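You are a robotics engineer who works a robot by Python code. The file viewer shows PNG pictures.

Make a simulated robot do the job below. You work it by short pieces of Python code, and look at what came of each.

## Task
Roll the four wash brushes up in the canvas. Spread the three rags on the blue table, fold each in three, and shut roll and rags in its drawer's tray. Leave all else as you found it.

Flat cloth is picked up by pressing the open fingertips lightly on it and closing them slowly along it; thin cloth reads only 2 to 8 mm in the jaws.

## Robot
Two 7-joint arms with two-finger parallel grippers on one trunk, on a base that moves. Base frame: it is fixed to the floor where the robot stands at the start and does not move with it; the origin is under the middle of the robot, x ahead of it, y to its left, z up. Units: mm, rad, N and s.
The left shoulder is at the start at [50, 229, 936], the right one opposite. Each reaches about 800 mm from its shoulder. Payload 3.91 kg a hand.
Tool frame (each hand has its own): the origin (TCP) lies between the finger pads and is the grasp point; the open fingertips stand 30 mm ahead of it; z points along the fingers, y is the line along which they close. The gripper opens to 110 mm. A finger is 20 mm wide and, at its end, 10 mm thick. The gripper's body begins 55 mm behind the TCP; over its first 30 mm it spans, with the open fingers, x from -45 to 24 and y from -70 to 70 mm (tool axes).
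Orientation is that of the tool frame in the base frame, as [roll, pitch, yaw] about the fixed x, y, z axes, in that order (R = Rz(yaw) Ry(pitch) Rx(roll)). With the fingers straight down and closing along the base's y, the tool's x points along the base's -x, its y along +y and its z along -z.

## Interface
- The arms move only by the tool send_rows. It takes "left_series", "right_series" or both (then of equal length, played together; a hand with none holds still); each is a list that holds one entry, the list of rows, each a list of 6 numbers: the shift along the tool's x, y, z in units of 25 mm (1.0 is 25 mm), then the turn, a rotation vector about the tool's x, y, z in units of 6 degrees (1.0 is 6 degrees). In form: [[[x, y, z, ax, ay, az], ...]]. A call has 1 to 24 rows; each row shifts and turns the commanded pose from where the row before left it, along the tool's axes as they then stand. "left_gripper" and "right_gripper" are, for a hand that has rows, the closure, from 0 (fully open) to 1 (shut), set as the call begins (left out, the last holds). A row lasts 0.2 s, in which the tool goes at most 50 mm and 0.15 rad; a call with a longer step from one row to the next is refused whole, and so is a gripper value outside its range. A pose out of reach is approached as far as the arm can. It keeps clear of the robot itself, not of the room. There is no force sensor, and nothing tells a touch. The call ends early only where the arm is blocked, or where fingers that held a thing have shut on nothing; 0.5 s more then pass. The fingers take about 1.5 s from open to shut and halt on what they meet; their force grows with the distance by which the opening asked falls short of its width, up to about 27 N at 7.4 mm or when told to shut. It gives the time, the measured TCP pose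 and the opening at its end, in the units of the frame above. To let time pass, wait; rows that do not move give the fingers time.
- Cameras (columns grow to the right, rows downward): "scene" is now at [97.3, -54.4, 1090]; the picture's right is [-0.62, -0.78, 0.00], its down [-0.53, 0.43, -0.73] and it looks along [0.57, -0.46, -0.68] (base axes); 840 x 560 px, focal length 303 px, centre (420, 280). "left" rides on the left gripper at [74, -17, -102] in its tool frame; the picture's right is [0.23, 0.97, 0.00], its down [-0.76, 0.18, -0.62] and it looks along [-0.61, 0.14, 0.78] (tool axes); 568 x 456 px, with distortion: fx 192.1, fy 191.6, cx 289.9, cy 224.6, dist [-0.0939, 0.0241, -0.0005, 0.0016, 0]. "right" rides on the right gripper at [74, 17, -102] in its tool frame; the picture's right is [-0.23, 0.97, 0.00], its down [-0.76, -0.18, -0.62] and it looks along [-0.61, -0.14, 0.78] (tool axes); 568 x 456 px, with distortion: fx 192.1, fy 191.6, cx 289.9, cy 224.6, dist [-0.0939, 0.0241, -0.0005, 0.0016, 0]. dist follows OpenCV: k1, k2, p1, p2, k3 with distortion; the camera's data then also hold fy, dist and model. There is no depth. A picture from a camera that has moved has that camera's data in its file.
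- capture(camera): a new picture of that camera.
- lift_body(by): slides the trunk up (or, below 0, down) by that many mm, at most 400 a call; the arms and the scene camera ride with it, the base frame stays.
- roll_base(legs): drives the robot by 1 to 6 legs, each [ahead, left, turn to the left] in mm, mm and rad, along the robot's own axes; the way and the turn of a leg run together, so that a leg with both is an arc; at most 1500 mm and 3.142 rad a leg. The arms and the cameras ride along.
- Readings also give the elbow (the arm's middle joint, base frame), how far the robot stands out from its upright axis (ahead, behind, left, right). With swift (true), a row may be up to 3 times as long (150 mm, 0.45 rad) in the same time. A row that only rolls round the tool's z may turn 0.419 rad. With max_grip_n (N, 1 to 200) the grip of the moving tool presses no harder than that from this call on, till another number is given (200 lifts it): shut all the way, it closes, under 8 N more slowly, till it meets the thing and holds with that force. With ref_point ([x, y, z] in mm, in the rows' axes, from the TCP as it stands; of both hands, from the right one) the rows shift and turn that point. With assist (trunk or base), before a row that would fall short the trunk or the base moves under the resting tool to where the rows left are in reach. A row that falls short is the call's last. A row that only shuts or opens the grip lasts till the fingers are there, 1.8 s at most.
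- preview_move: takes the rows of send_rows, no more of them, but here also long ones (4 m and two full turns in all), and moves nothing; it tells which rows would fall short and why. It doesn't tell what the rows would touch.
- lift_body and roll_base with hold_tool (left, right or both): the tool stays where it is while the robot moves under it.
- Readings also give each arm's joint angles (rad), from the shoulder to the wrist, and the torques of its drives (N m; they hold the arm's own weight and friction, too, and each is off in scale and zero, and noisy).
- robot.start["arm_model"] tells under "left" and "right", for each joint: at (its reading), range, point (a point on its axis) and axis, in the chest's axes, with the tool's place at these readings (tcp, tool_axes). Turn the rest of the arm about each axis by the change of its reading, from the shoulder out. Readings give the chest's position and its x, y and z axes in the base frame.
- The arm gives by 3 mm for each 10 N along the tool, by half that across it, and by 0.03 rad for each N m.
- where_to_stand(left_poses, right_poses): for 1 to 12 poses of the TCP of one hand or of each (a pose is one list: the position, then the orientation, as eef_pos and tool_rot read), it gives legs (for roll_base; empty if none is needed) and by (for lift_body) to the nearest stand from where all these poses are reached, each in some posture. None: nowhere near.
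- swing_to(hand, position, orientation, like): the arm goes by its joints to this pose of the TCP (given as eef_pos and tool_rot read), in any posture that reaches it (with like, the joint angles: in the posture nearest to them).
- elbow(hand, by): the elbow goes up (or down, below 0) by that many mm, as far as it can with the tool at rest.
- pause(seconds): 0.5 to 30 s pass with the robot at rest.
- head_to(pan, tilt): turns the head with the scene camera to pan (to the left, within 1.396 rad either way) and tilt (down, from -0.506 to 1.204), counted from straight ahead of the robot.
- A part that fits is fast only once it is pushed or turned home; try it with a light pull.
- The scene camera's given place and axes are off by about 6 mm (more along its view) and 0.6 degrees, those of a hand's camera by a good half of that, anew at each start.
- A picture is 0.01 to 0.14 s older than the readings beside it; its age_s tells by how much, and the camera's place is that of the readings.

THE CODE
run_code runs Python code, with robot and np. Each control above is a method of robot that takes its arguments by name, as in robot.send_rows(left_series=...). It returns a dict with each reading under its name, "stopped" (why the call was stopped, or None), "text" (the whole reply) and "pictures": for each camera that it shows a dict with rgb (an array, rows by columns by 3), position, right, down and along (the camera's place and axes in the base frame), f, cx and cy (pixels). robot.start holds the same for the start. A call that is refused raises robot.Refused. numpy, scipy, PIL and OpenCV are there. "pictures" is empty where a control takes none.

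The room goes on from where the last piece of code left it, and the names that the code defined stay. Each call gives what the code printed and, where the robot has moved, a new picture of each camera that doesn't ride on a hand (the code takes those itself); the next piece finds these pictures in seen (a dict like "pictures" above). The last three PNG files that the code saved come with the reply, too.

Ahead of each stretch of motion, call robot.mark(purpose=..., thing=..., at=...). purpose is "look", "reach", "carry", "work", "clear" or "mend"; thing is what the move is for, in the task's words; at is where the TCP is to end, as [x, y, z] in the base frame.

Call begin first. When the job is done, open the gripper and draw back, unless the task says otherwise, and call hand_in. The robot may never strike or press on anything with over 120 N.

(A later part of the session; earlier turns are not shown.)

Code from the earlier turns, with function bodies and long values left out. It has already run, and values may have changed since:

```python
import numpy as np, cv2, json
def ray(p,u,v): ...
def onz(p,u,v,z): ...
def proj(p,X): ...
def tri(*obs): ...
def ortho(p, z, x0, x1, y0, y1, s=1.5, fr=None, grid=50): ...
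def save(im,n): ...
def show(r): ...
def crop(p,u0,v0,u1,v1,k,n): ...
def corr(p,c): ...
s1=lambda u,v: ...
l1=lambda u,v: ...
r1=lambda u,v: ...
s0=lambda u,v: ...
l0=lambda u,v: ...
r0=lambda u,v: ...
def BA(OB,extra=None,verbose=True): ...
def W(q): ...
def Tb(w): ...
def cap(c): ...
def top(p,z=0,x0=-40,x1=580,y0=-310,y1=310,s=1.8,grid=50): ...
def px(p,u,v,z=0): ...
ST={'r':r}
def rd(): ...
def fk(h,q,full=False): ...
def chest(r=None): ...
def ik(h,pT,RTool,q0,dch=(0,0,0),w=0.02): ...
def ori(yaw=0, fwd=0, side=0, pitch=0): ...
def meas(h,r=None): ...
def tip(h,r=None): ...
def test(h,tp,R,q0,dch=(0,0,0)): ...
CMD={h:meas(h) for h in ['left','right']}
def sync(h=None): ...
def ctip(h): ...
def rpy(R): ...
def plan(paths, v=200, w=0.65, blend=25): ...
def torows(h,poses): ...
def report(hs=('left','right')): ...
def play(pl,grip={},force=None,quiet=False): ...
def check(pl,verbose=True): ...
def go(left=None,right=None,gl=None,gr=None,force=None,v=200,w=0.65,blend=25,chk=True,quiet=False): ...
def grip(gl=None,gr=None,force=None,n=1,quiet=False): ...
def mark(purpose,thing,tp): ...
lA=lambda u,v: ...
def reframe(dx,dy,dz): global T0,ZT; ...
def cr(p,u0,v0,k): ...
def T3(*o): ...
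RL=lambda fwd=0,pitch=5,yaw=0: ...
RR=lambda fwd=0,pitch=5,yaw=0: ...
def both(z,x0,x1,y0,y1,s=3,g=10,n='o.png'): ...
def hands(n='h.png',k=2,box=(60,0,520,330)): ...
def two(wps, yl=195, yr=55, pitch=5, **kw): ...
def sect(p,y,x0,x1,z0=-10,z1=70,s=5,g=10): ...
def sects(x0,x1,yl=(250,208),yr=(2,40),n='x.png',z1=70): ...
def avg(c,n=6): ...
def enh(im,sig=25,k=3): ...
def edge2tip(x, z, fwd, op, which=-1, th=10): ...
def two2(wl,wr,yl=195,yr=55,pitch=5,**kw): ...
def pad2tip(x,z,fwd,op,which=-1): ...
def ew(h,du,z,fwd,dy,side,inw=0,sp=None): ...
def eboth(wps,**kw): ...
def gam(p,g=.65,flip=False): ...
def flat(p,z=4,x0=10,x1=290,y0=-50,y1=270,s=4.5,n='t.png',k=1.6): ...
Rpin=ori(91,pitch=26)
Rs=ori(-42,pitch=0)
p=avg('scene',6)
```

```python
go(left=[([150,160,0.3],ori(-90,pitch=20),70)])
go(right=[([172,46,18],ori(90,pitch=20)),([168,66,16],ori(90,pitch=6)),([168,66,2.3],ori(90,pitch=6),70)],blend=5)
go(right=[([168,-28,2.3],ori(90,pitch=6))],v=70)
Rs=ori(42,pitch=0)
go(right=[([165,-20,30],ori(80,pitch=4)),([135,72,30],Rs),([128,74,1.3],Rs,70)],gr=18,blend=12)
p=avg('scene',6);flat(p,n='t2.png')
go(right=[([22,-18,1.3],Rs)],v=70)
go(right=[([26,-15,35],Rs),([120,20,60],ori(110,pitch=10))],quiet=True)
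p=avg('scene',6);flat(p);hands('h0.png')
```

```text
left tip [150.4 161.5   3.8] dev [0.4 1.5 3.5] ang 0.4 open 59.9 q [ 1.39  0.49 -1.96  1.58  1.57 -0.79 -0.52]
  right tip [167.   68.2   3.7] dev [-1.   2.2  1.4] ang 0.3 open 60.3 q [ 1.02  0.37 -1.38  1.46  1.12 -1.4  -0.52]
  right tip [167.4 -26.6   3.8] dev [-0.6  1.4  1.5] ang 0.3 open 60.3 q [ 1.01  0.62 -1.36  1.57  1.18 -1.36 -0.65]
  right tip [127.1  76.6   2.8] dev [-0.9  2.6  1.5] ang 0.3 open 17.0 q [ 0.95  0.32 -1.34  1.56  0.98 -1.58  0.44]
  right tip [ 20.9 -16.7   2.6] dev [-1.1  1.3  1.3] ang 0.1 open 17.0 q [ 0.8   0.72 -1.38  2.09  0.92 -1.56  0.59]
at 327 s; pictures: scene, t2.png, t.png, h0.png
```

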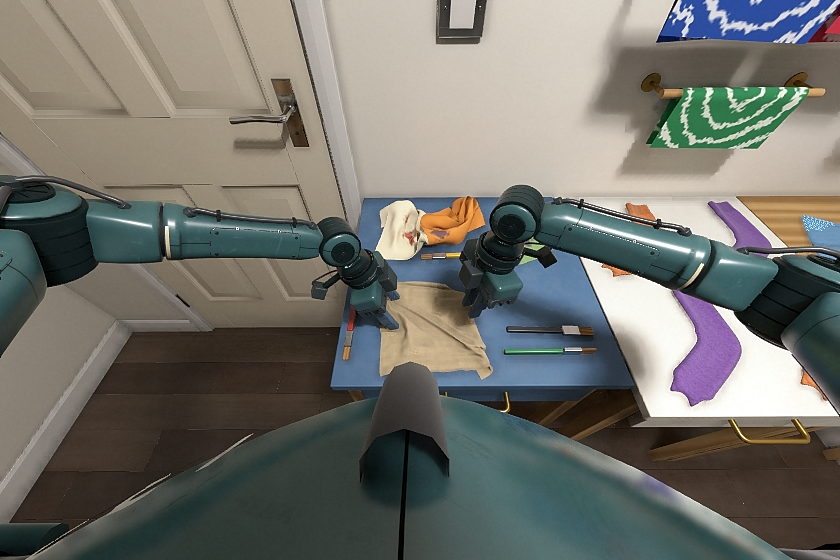

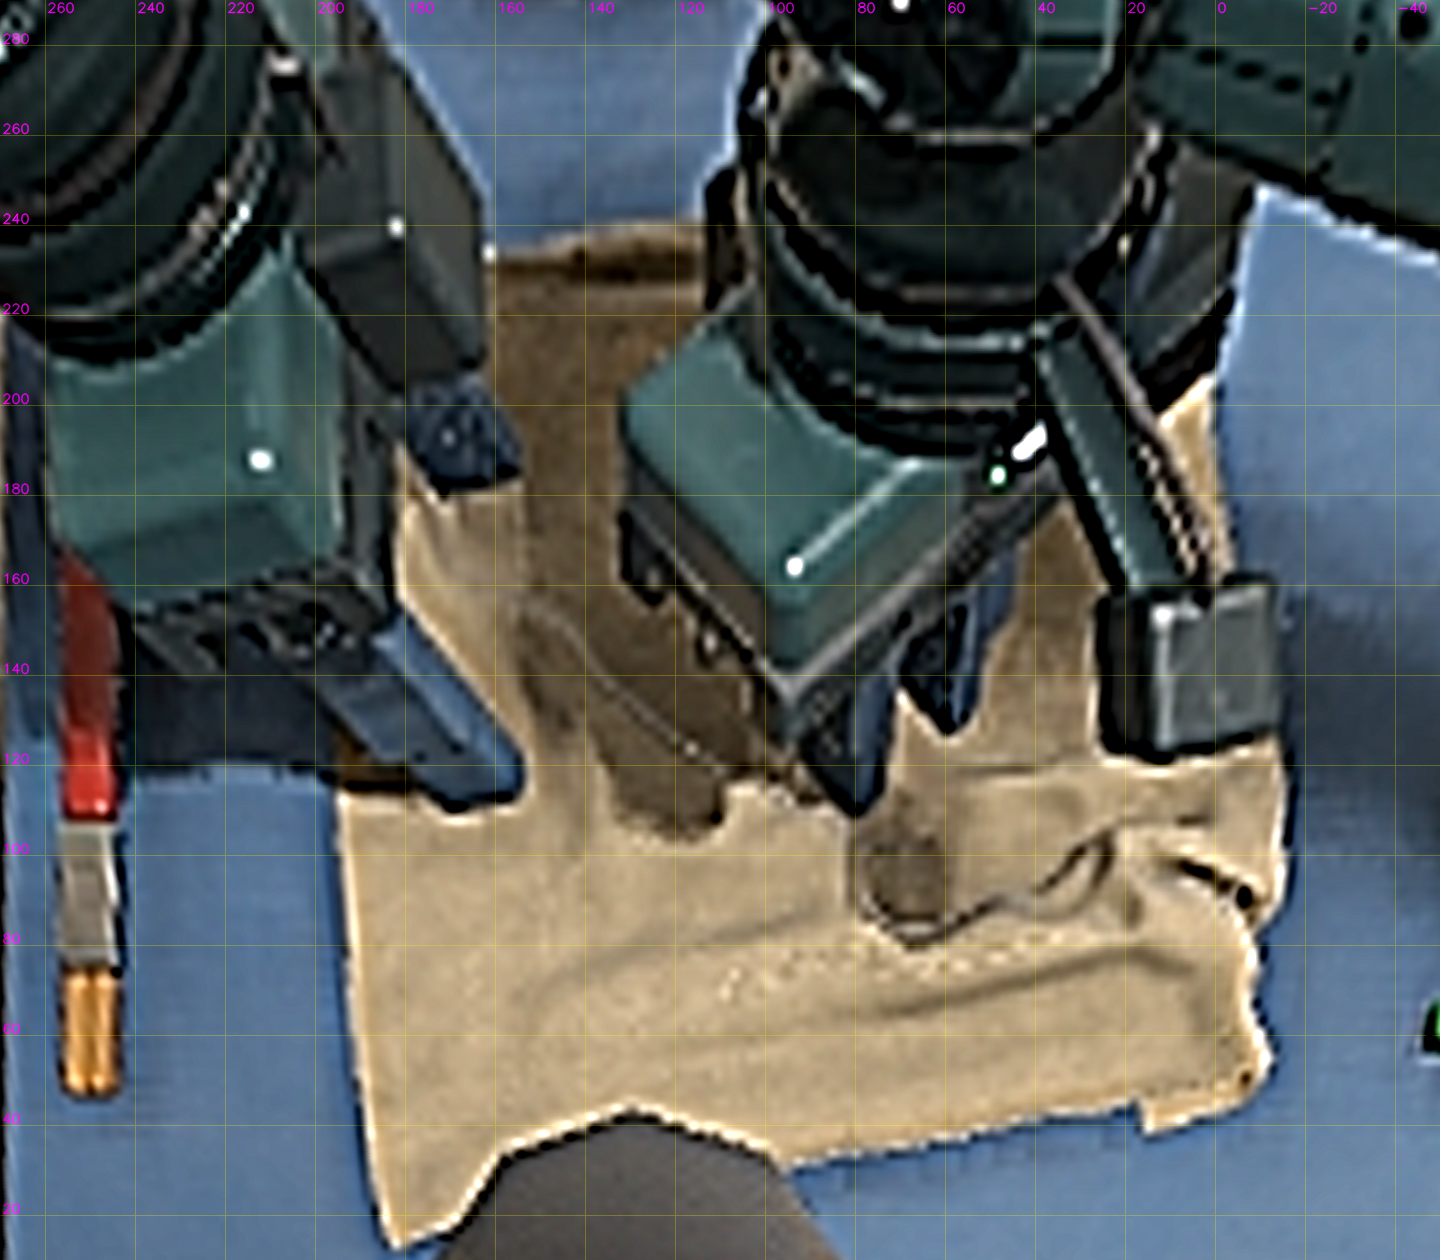

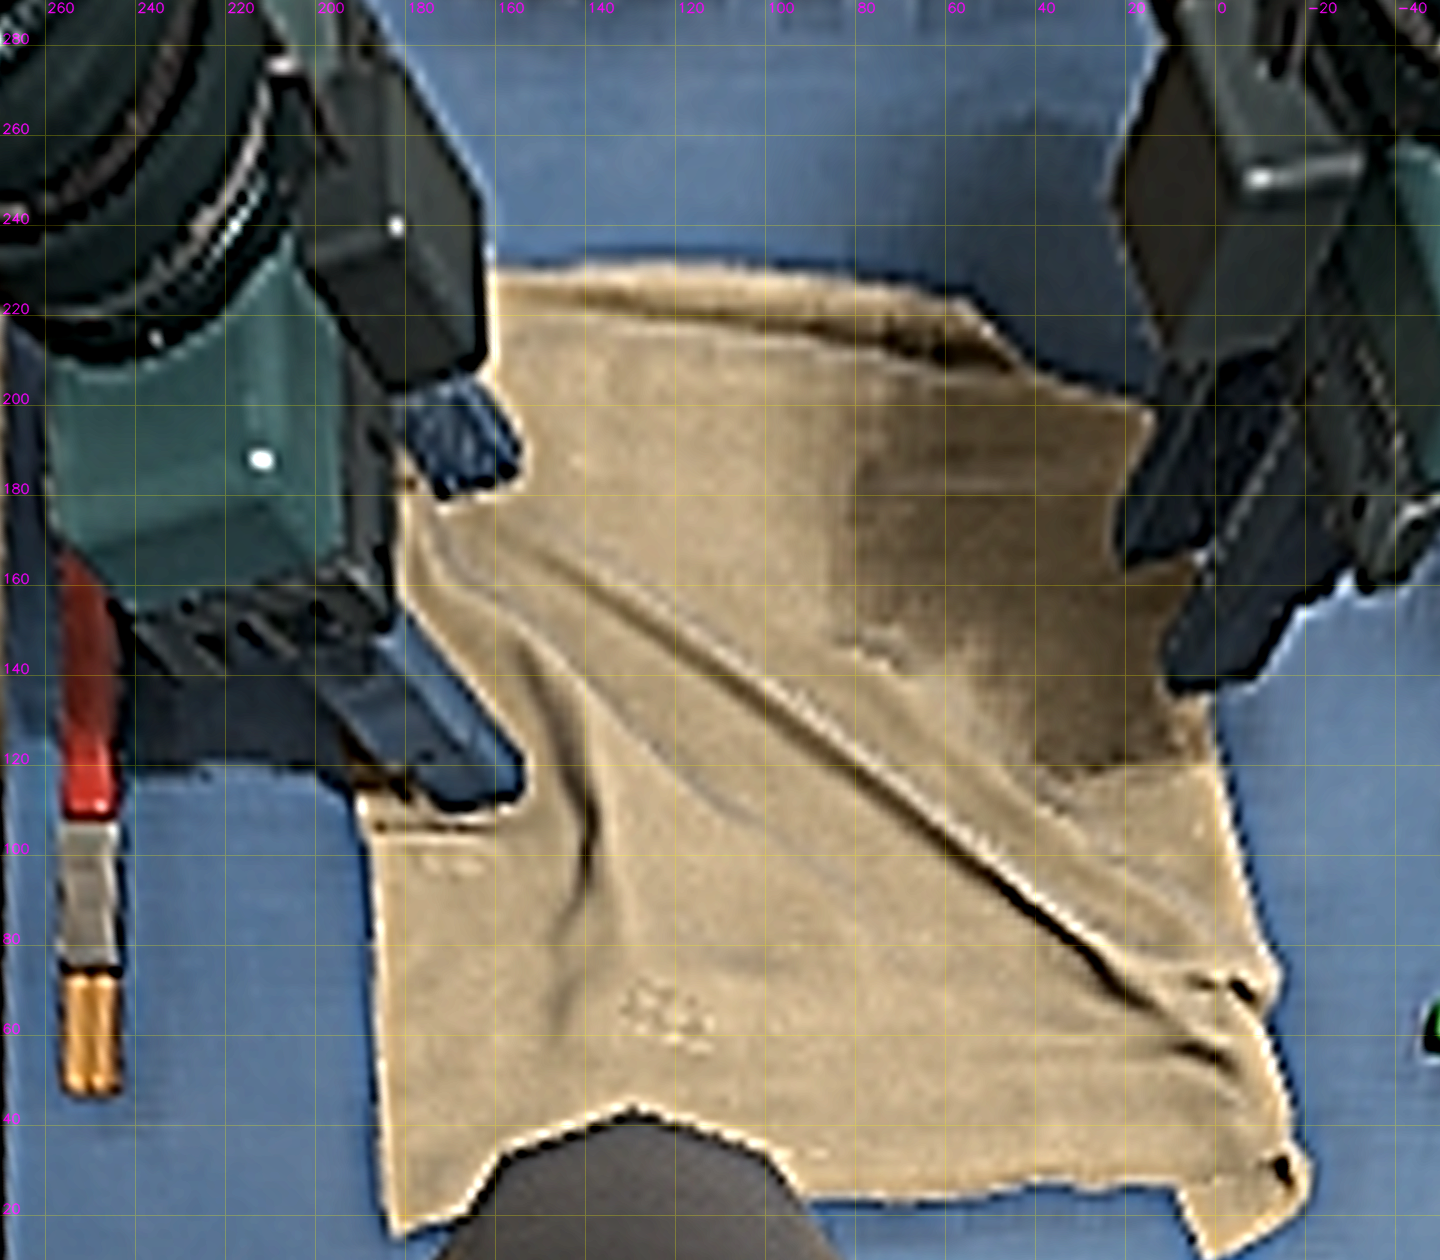

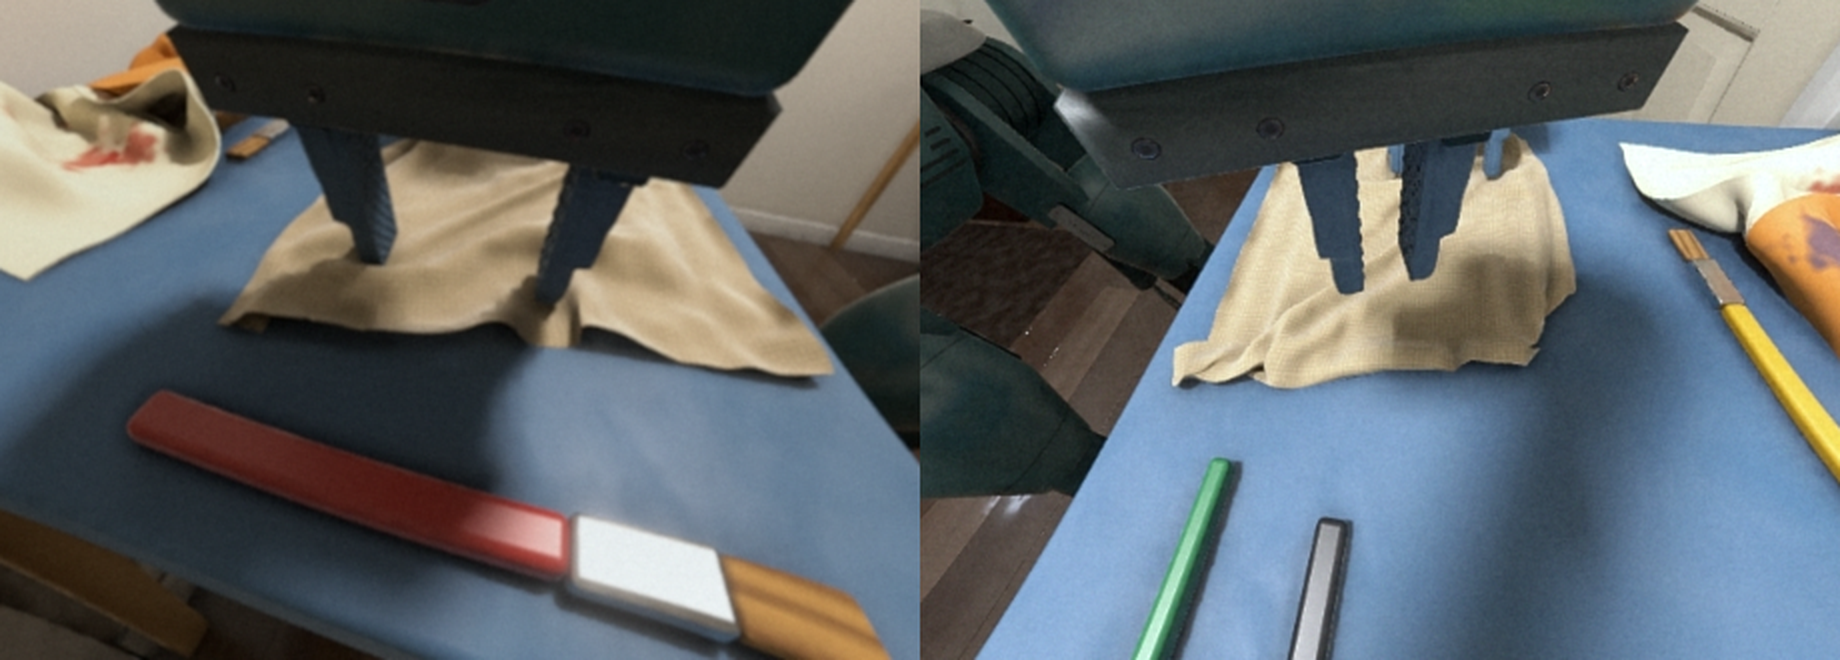

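```python
Ra=ori(0,pitch=0);Rb=ori(90,pitch=0)
wl=[([60,165,120],ori(0,fwd=12)),([75,178,228],ori(0,fwd=20)),([92,180,175],ori(0,fwd=16)),([258,180,9],ori(0,fwd=12))]
wr=[([66,12,120],ori(90,fwd=12)),([75,27,228],ori(90,fwd=20)),([92,29,175],ori(90,fwd=16)),([258,29,12],ori(90,fwd=12))]
for w_,h in ((wl,'left'),(wr,'right')):
    q=np.array(ST['r'][h+'_joint angles'])
    for tp,R in w_: q=test(h,tp,R,q)
go(left=[([146,162,35],ori(-80,pitch=16)),([34,156,35],Ra),([31,156,-1.7],Ra,70)],right=[([100,15,55],ori(104,pitch=8)),([48,3,35],Rb),([48,3,0],Rb,70)],gl=26,gr=24,blend=15)
grip(gl=0,gr=0,force=20)
mark('mend','canvas',[258,180,9])
go(left=wl[:2],right=wr[:2],v=150,blend=30)
p=cap('scene');crop(gam(p),320,180,520,370,6,'c.png')
```

```text
left [60, 165, 120] q [ 1.52  0.45 -1.77  2.14  1.2  -1.44  1.74] err 0.0 0.0 elbow [ 36. 461. 386.]
left [75, 178, 228] q [ 1.72  0.5  -1.61  2.24  1.35 -1.57  1.73] err 0.0 0.0 elbow [ 27. 477. 448.]
left [92, 180, 175] q [ 1.62  0.51 -1.69  2.14  1.28 -1.49  1.65] err 0.0 0.0 elbow [ 29. 479. 418.]
left [258, 180, 9] q [ 1.32  0.26 -1.78  1.21  1.24 -1.12  1.07] err 0.0 0.0 elbow [ 43. 406. 327.]
right [66, 12, 120] q [ 1.09  0.64 -1.34  2.22  1.01 -1.73 -0.1 ] err 0.0 0.0 elbow [ -17. -283.  289.]
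right [75, 27, 228] q [ 1.3   0.54 -1.2   2.29  1.18 -1.92  0.01] err 0.0 0.0 elbow [  17. -257.  339.]
right [92, 29, 175] q [ 1.21  0.56 -1.27  2.19  1.09 -1.81 -0.08] err 0.0 0.0 elbow [   7. -262.  316.]
right [258, 29, 12] q [ 1.1   0.33 -1.4   1.26  0.97 -1.32 -0.62] err 0.0 0.0 elbow [  18. -196.  272.]
  left tip [ 31.3 157.3   1.1] dev [0.3 1.3 2.8] ang 0.1 open 25.9 q [ 1.38  0.34 -2.    1.91  1.22 -1.18  1.67]
  right tip [47.9  4.8  3.3] dev [-0.1  1.8  3.3] ang 0.3 open 24.1 q [ 0.93  0.64 -1.47  1.98  0.99 -1.51 -0.23]
  left tip [ 31.4 155.9   0.9] dev [ 0.4 -0.1  2.6] ang 0.2 open 1.9 q [ 1.38  0.34 -2.    1.91  1.22 -1.18  1.67]
  right tip [48.   6.2  3.9] dev [-0.   3.2  3.9] ang 0.4 open 3.0 q [ 0.93  0.64 -1.47  1.98  0.99 -1.51 -0.23]
  left tip [ 75.3 179.7 228.9] dev [0.3 1.7 0.9] ang 0.4 open 1.9 q [ 1.86  0.49 -1.74  2.24  1.41 -1.46  1.76]
  right tip [ 74.   29.  228.3] dev [-1.   2.   0.3] ang 0.1 open 2.2 q [ 1.5   0.58 -1.4   2.29  1.27 -1.75  0.08]
at 335 s; pictures: scene, c.png
```

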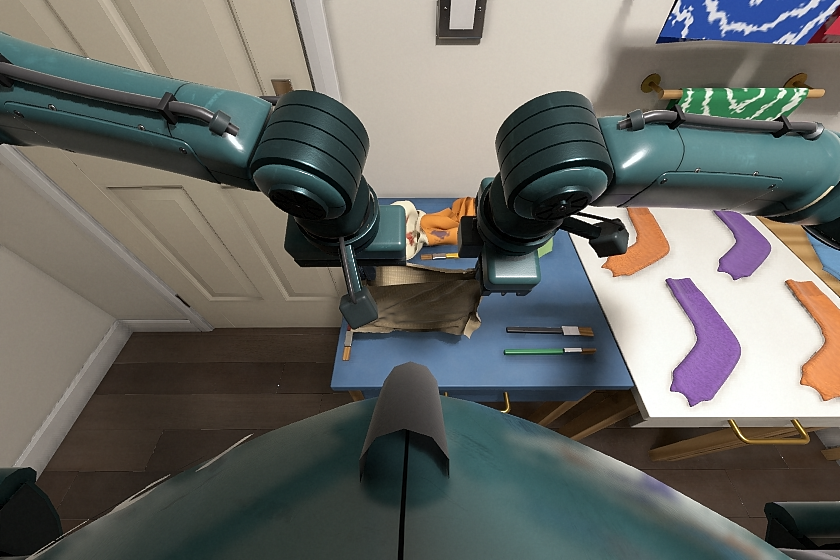

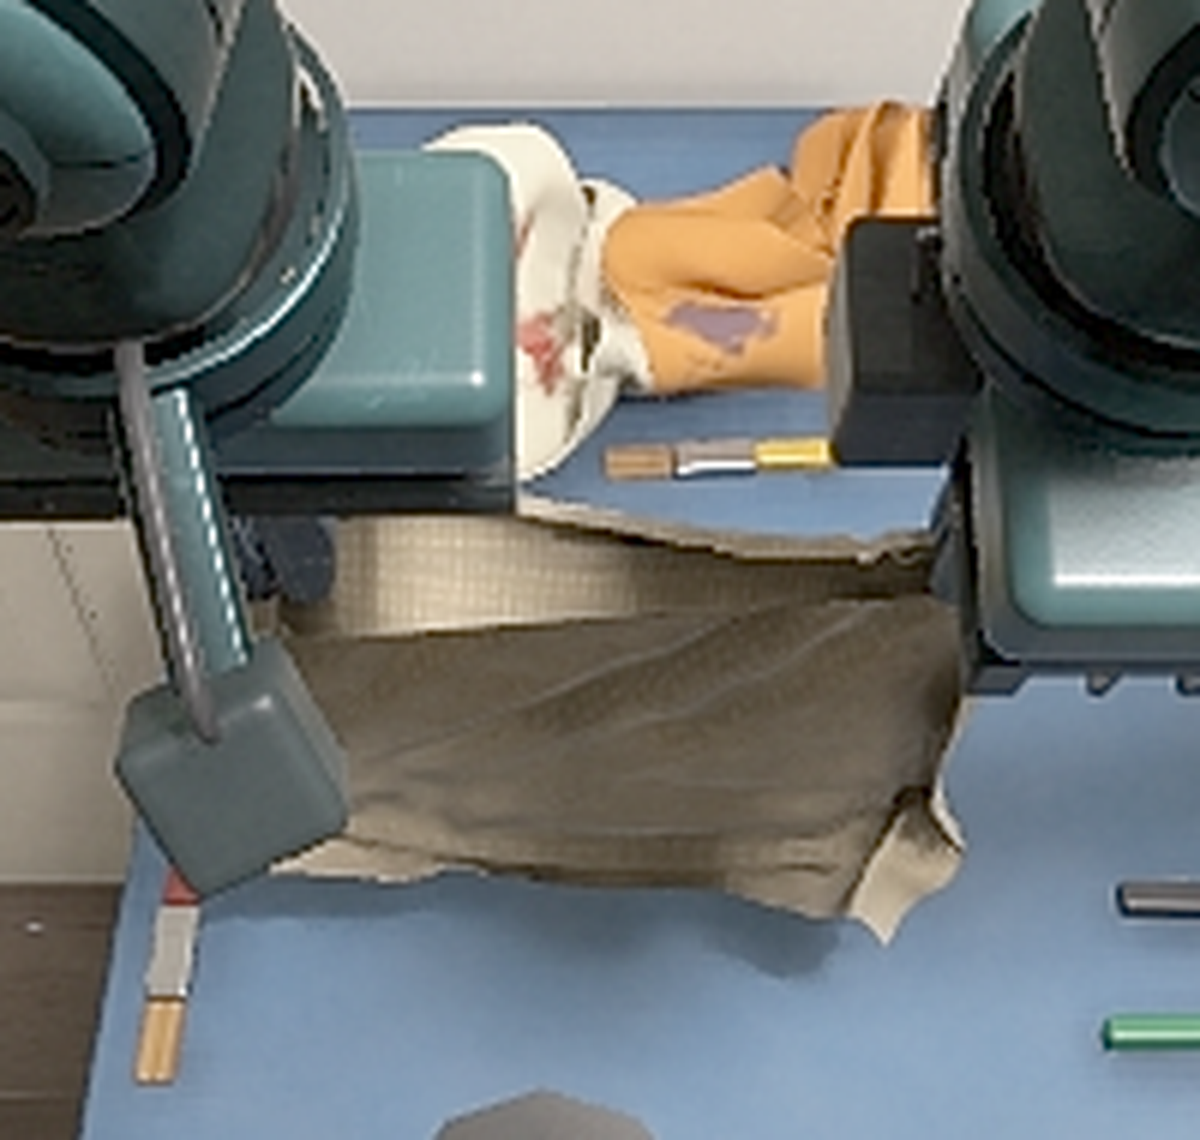

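```python
wl=[([45,168,185],ori(0,fwd=14)),([70,168,145],ori(0,fwd=12)),([250,168,9],ori(0,fwd=10))]
wr=[([45,17,185],ori(90,fwd=14)),([70,17,145],ori(90,fwd=12)),([250,17,12],ori(90,fwd=10))]
go(left=wl,right=wr,v=140,blend=20)
grip(gl=24,gr=22,quiet=True)
go(left=[([256,168,40],ori(-10,fwd=10)),([160,185,60],ori(-90,pitch=15))],right=[([256,15,42],ori(90,fwd=10)),([170,-20,62],ori(90,pitch=15))],quiet=True)
p=avg('scene',6);flat(p);hands('h0.png')
```

```text
left tip [250.5 169.4   9.6] dev [0.5 1.4 0.6] ang 0.3 open 1.9 q [ 1.39  0.22 -1.9   1.2   1.37 -1.08  1.09]
  right tip [249.4  18.6  12.1] dev [-0.6  1.6  0.1] ang 0.2 open 2.2 q [ 1.2   0.38 -1.56  1.3   1.12 -1.26 -0.58]
at 349 s; pictures: scene, t.png, h0.png
```

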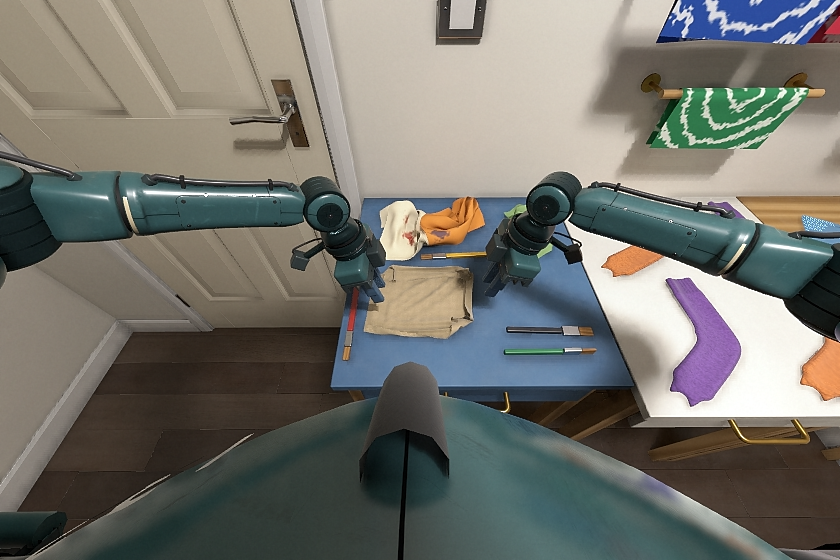

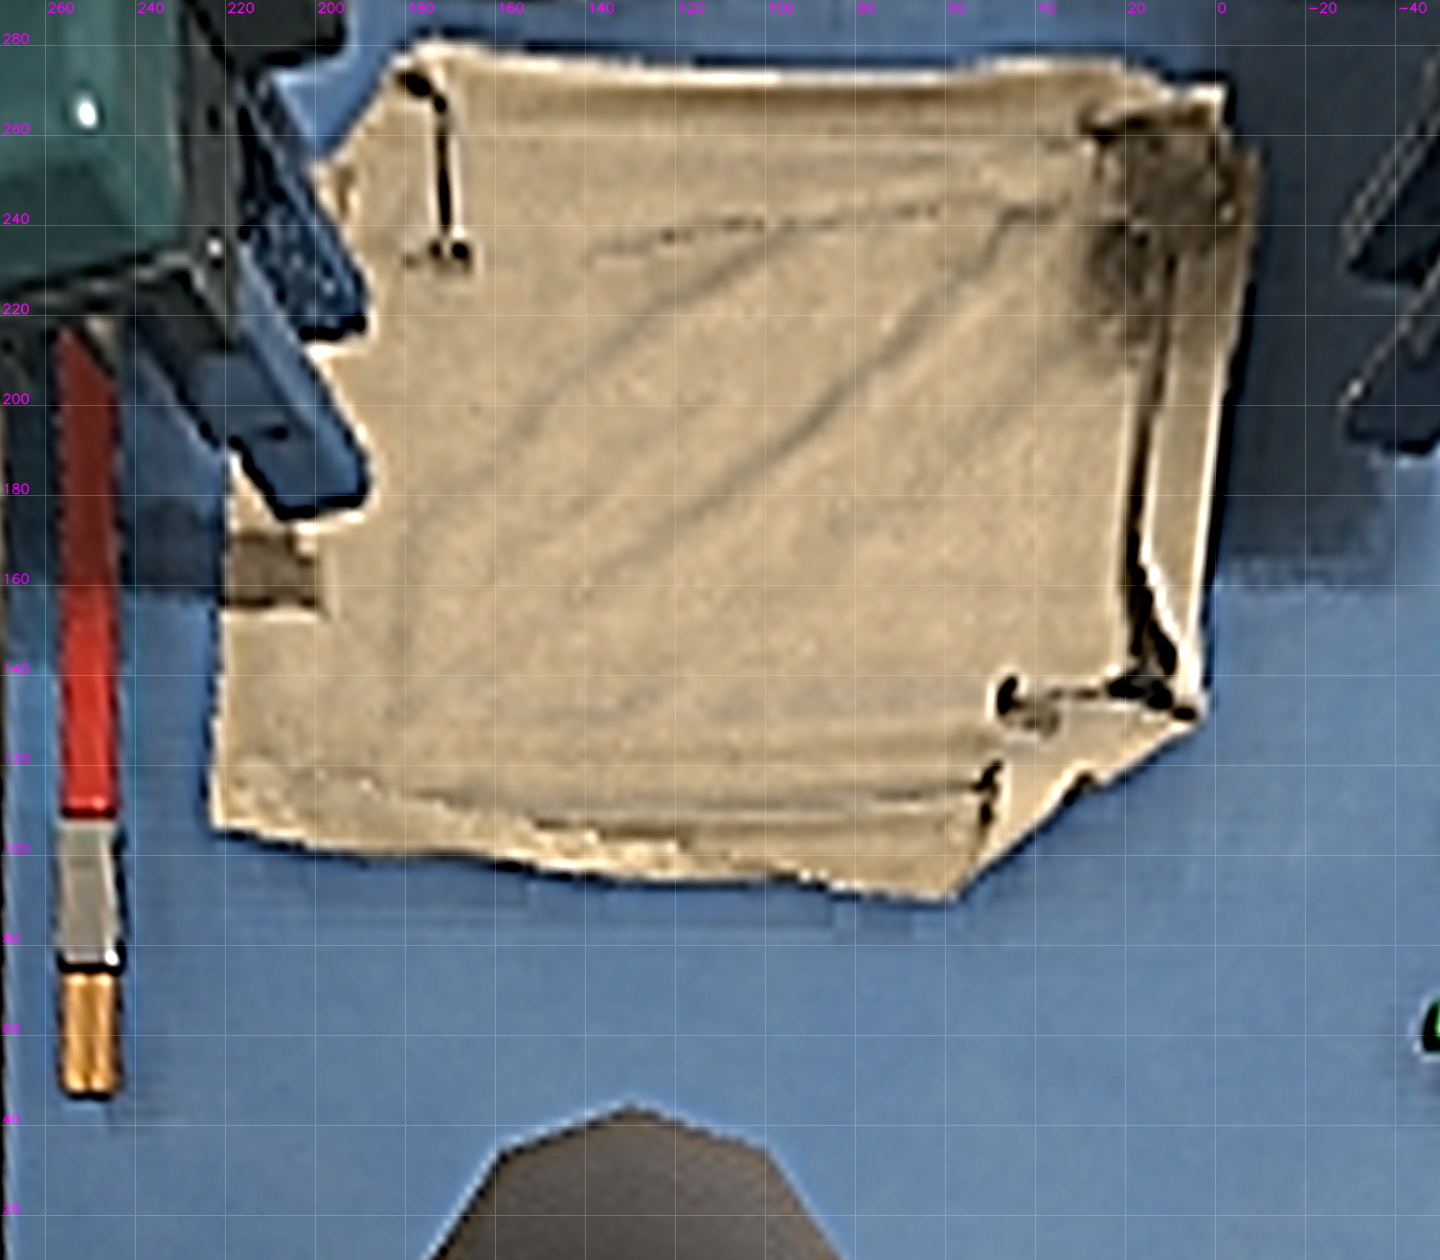

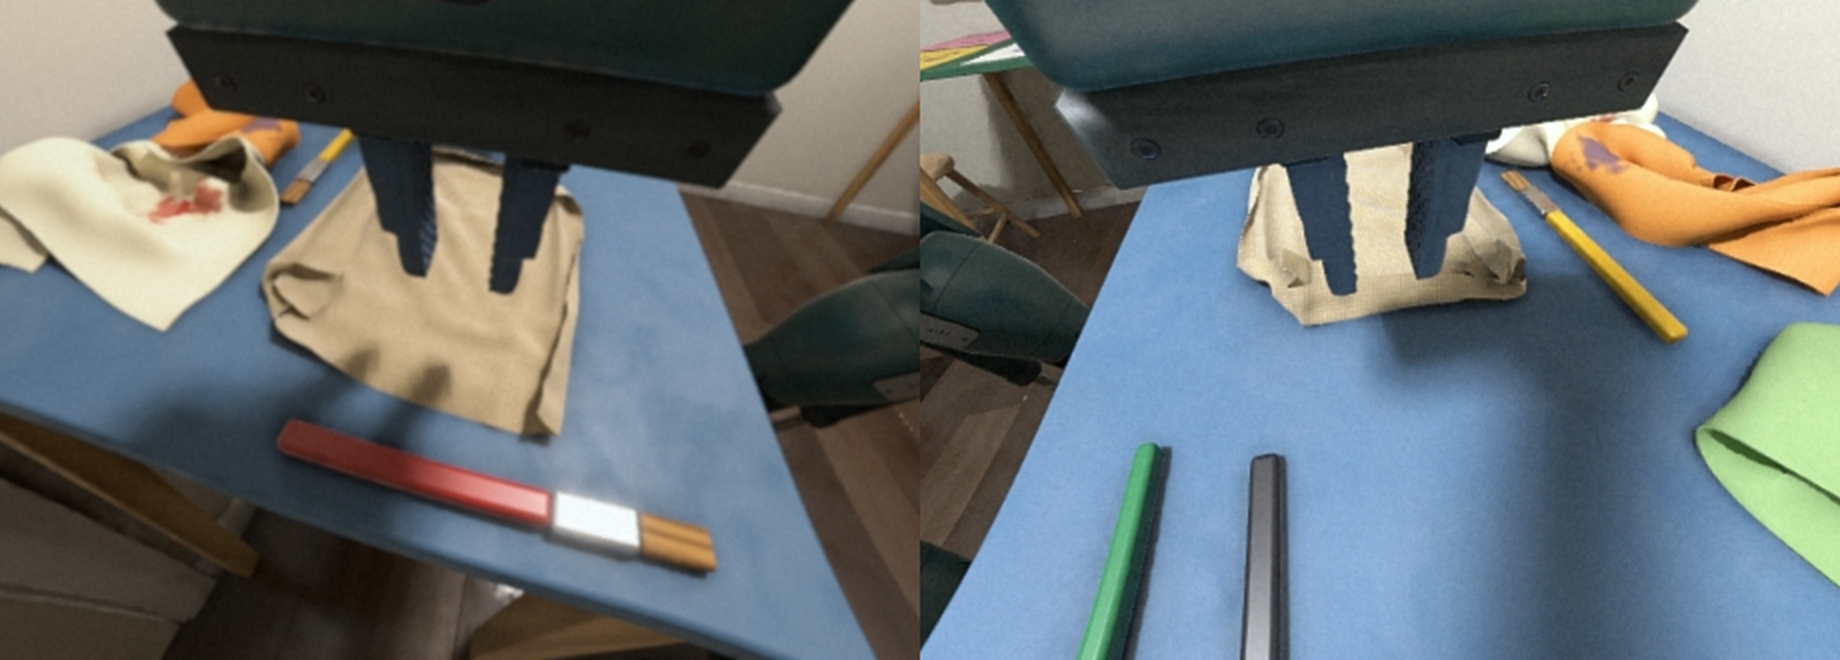

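```python
Rpl=ori(-90,pitch=20)
go(left=[([188,142,25],Rpl),([188,140,-0.5],Rpl,70)],gl=0,blend=8)
go(left=[([145,140,-0.5],Rpl)],v=80,quiet=True)
def sweep(h,P0,P1,yaw,op,z=None,up=30,v=80,pitch=0):
    z=(0 if h=='left' else 1.3) if z is None else z
    R=ori(yaw,pitch=pitch);c=ctip(h)
    w=[]
    if c[2]<up-5: w.append(([c[0],c[1],up],CMD[h][1]))
    w+=[([P0[0],P0[1],up],R),([P0[0],P0[1],z],R,80)]
    go(**{h:w,'g'+h[0]:op},blend=12,quiet=True)
    go(**{h:[([P1[0],P1[1],z],R)]},v=v)
sweep('right',(118,68),(14,-26),50,22)
sweep('right',(165,58),(268,-38),125,22)
go(right=[([262,-36,35],CMD['right'][1]),([160,-10,60],ori(90,pitch=20))],gr=0,quiet=True)
p=avg('scene',6);flat(p)
```

```text
left tip [188.6 141.3   3.4] dev [0.6 1.3 3.9] ang 0.2 open 0.0 q [ 1.32  0.39 -1.84  1.37  1.63 -0.88 -0.65]
  right tip [ 12.9 -25.2   2.6] dev [-1.1  0.8  1.3] ang 0.2 open 22.6 q [ 1.02  0.77 -1.64  2.12  1.   -1.41  0.55]
  right tip [268.  -36.3   2. ] dev [0.  1.7 0.7] ang 0.2 open 22.2 q [ 1.25  0.35 -1.61  0.99  1.4  -1.28 -1.5 ]
at 363 s; pictures: scene, t.png
```

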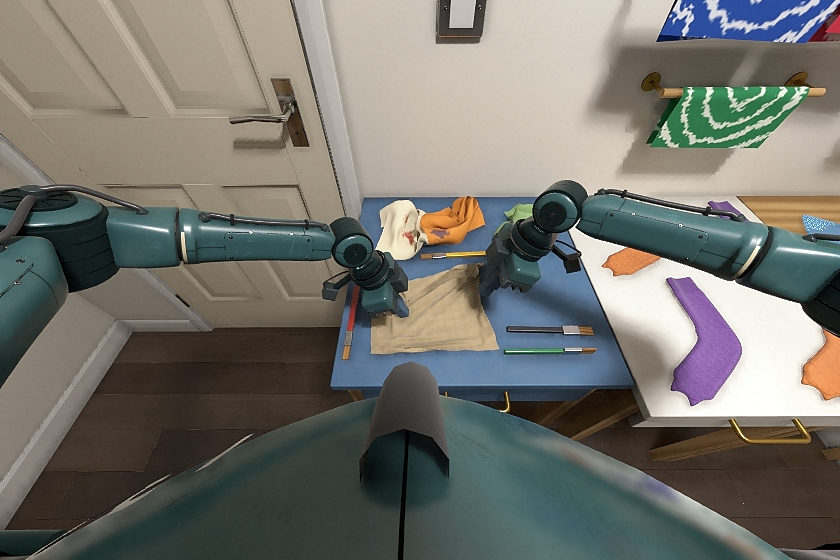

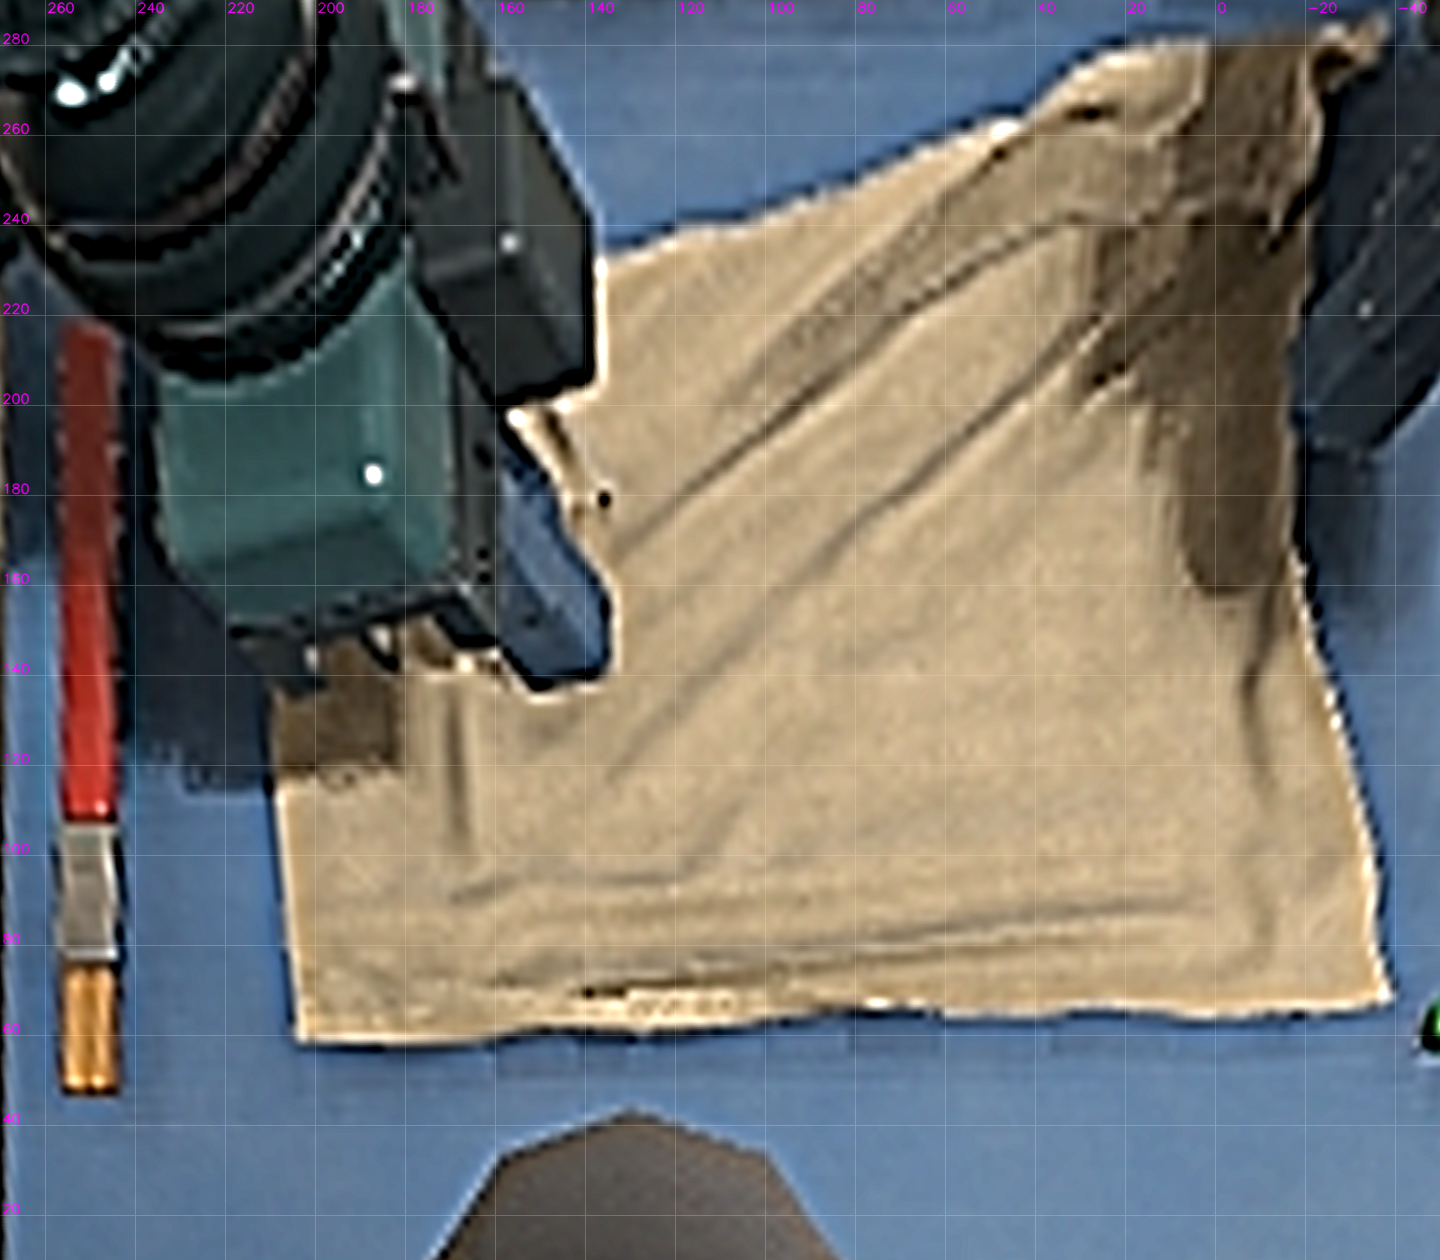

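```python
Rpr=ori(90,pitch=22)
go(left=[([145,146,30],Rpl)],right=[([142,50,22],Rpr)],quiet=True)
go(right=[([140,50,1.2],Rpr,70)])
go(right=[([112,60,1.2],Rpr)],v=80,quiet=True)
sweep('left',(122,128),(258,218),-135,22,up=28)
sweep('left',(100,125),(10,185),-45,30)
go(left=[([14,186,35],CMD['left'][1]),([50,240,60],ori(-10))],quiet=True)
p=avg('scene',6);flat(p)
```

```text
right tip [141.2  52.4   5.8] dev [1.2 2.4 4.6] ang 0.4 open 0.0 q [ 1.06  0.62 -1.52  1.65  1.35 -1.03 -0.58]
  left tip [258.4 219.2   1.5] dev [0.4 1.2 1.5] ang 0.4 open 21.8 q [ 1.38  0.23 -1.91  0.99  1.62 -1.16 -1.58]
  left tip [  9.8 186.9   1.5] dev [-0.2  1.9  1.5] ang 0.3 open 30.0 q [ 1.47  0.4  -2.13  2.03  1.19 -1.08  0.97]
at 377 s; pictures: scene, t.png
```

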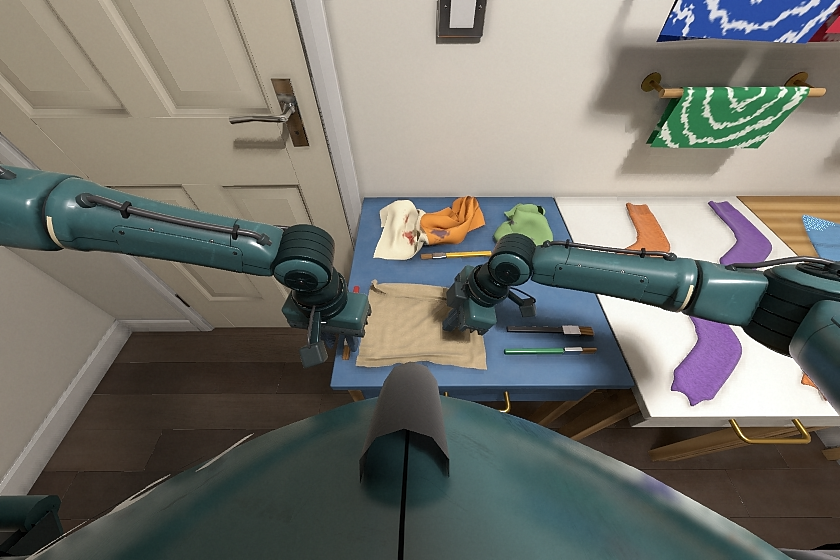

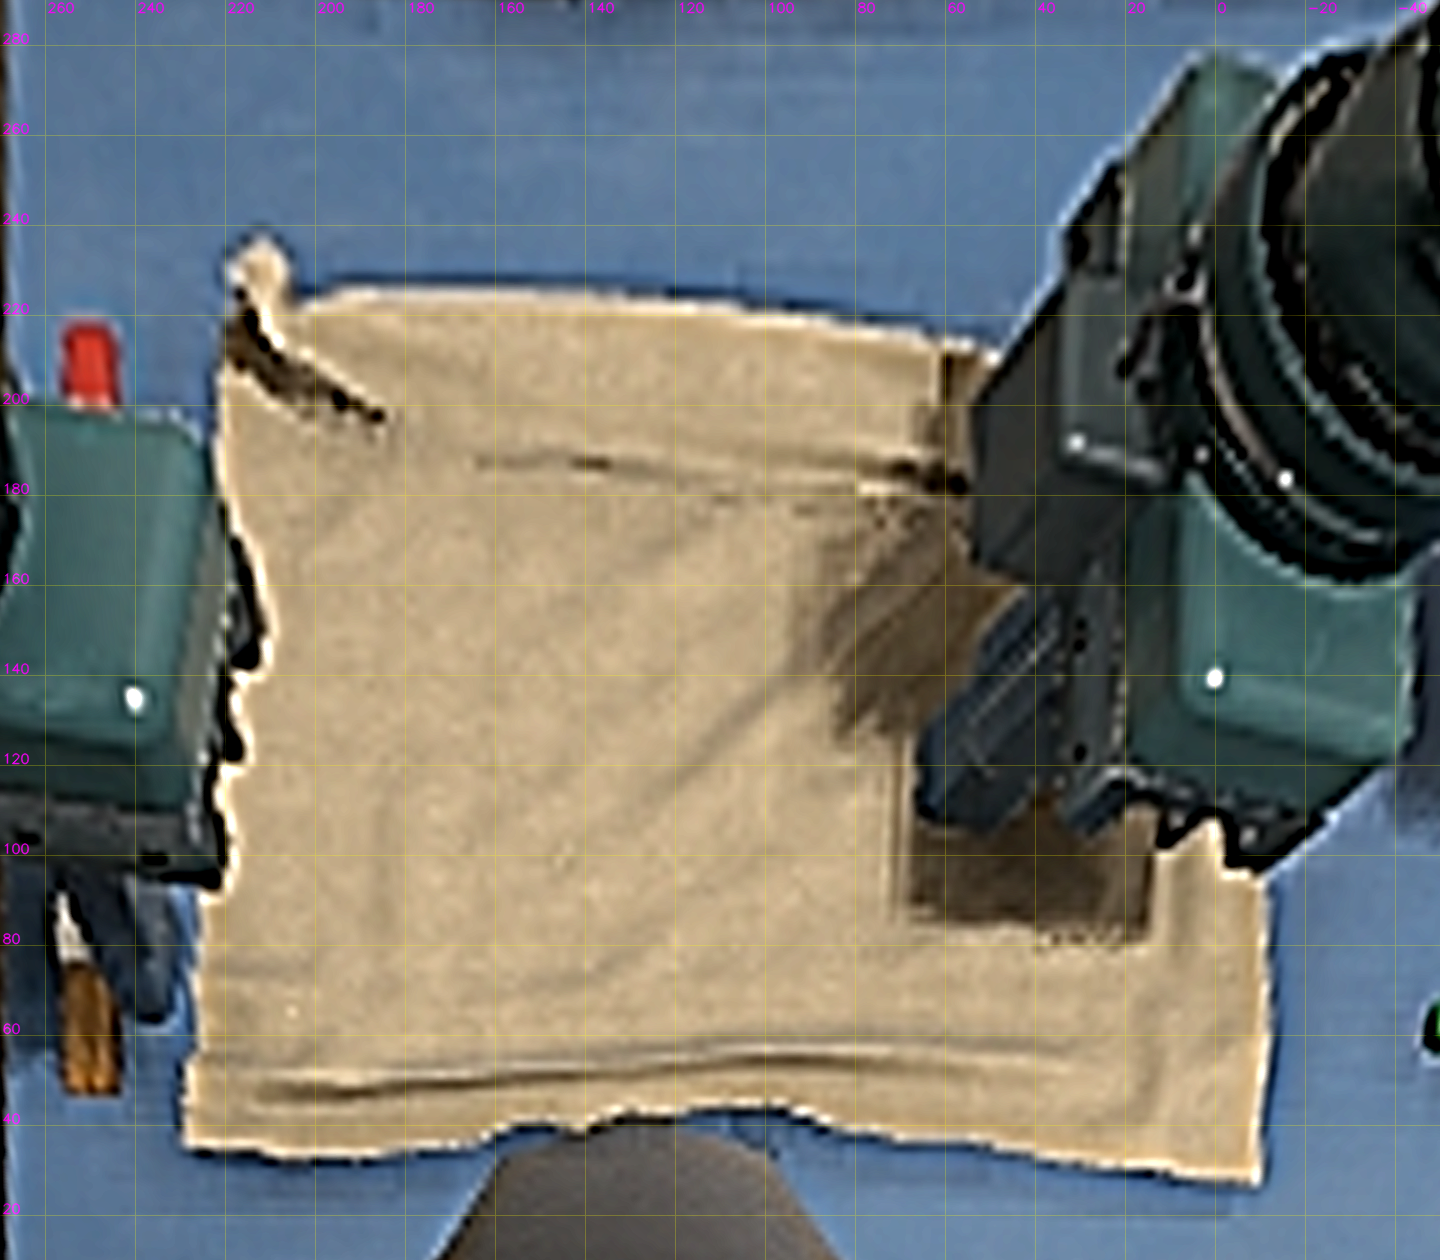

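```python
Rp2=ori(50,pitch=28)
go(right=[([112,60,22],Rpr),([105,108,22],Rp2),([105,110,2.2],Rp2,70)],blend=8)
sweep('left',(158,138),(272,138),-180,78,z=-0.4,up=40)
go(left=[([270,140,35],CMD['left'][1]),([200,215,70],ori(-110,pitch=8))],quiet=True)
p=avg('scene',6);flat(p)
```

```text
right tip [106.2 112.6   7.2] dev [1.2 2.6 5. ] ang 0.4 open 0.0 q [ 0.88  0.54 -1.49  1.92  0.66 -1.08  0.58]
  left tip [271.6 139.4   0.2] dev [-0.4  1.4  0.6] ang 0.5 open 78.4 q [ 1.34 -0.07 -1.91  0.63  1.69 -1.2  -2.43]
at 391 s; pictures: scene, t.png
```

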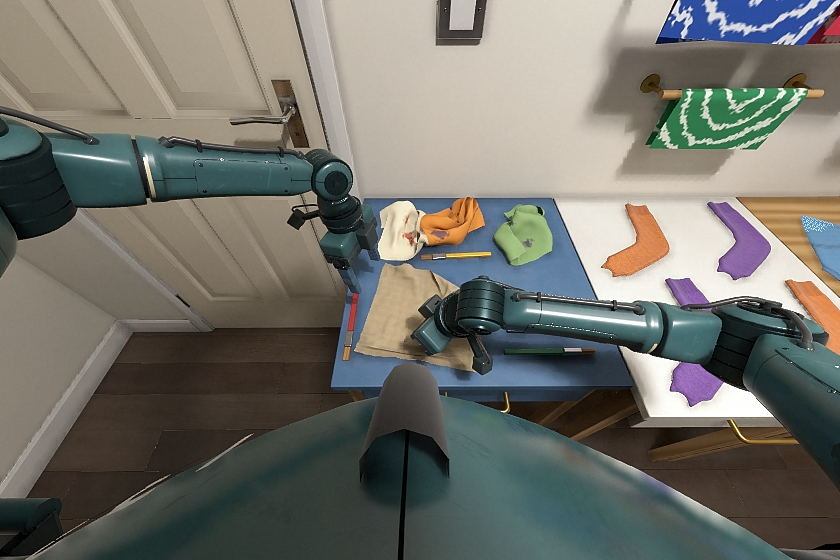

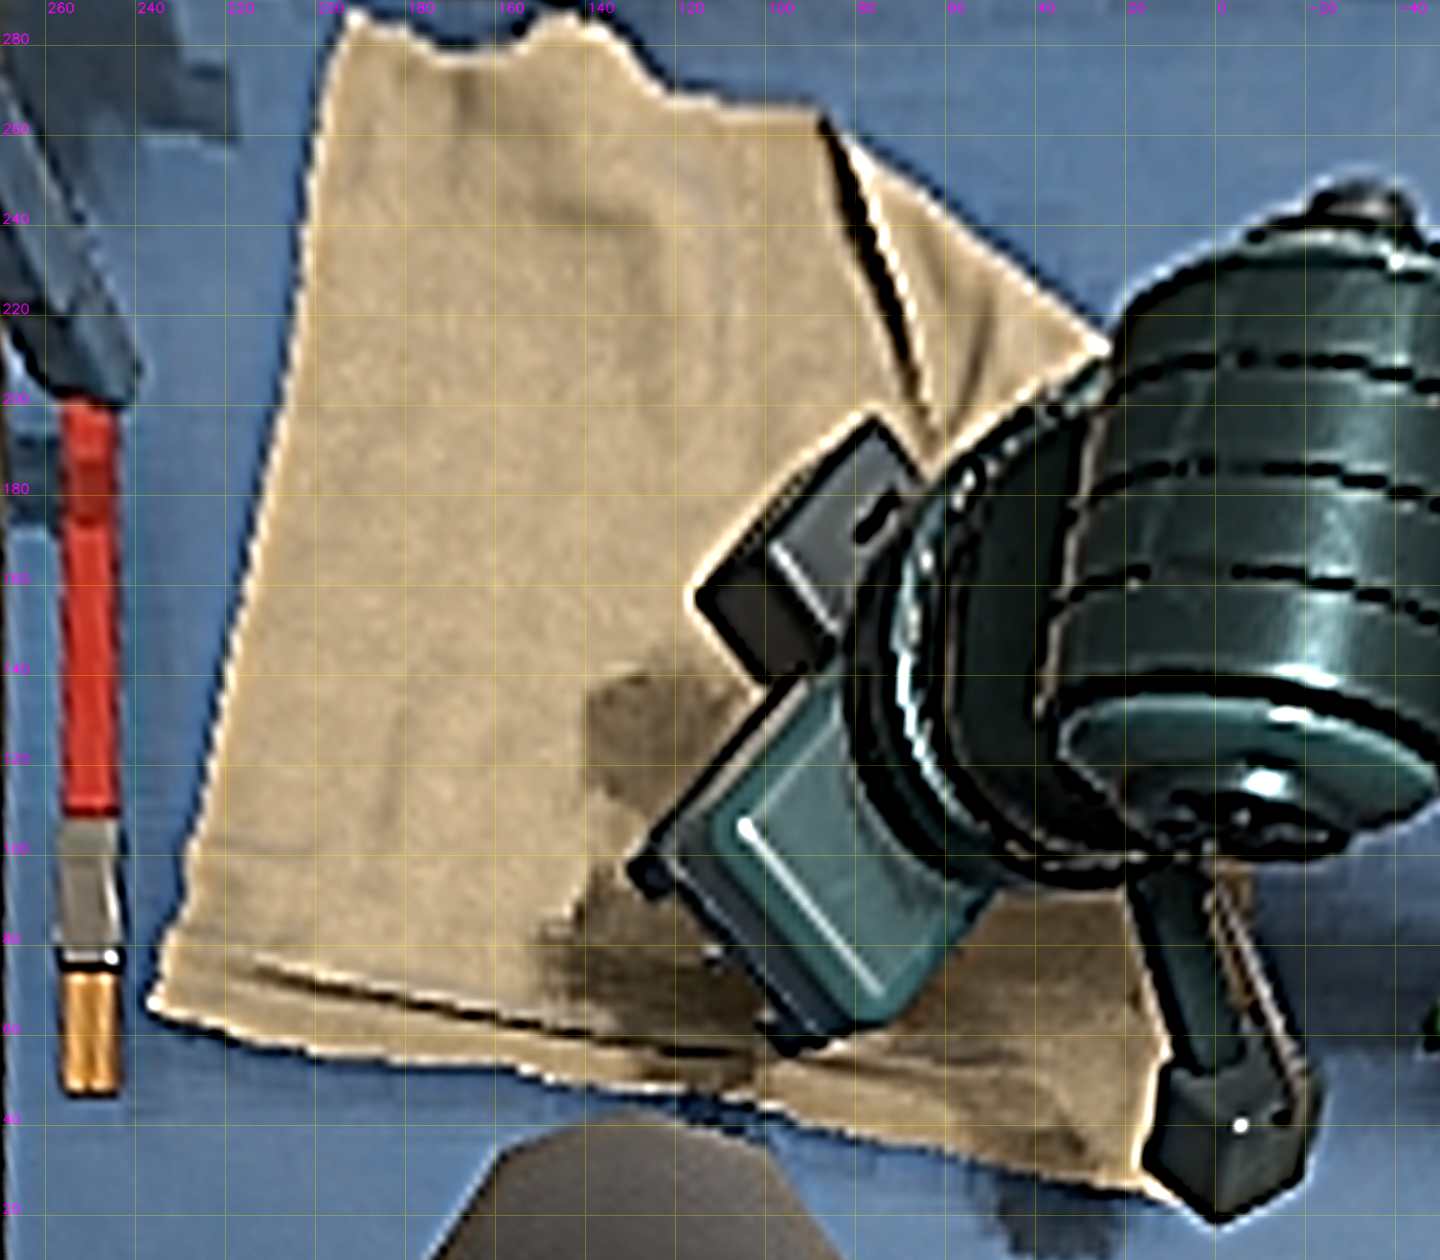

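```python
go(left=[([168,180,30],Rpl),([165,175,-0.5],Rpl,70)],right=[([103,106,30],Rp2),([130,70,45],ori(85,pitch=16))],gl=0,blend=8)
sweep('right',(192,104),(272,-12),125,34,z=0.7)
go(left=[([146,175,-0.5],Rpl)],right=[([262,-14,40],CMD['right'][1])],v=90,quiet=True)
go(right=[([130,-110,62],ori(90,pitch=10))],gr=34,quiet=True)
p=avg('scene',6);flat(p)
```

```text
left tip [167.8 176.1   3.6] dev [2.8 1.1 4.1] ang 0.5 open 1.9 q [ 1.42  0.49 -1.99  1.52  1.67 -0.77 -0.63]
  right tip [129.4  71.3  46. ] dev [-0.6  1.3  1. ] ang 0.3 open 0.0 q [ 1.16  0.56 -1.52  1.75  1.28 -1.2  -0.3 ]
  right tip [272.3 -11.3   1.9] dev [0.3 0.7 1.2] ang 0.2 open 34.0 q [ 1.24  0.27 -1.59  0.92  1.38 -1.3  -1.5 ]
at 401 s; pictures: scene, t.png
```

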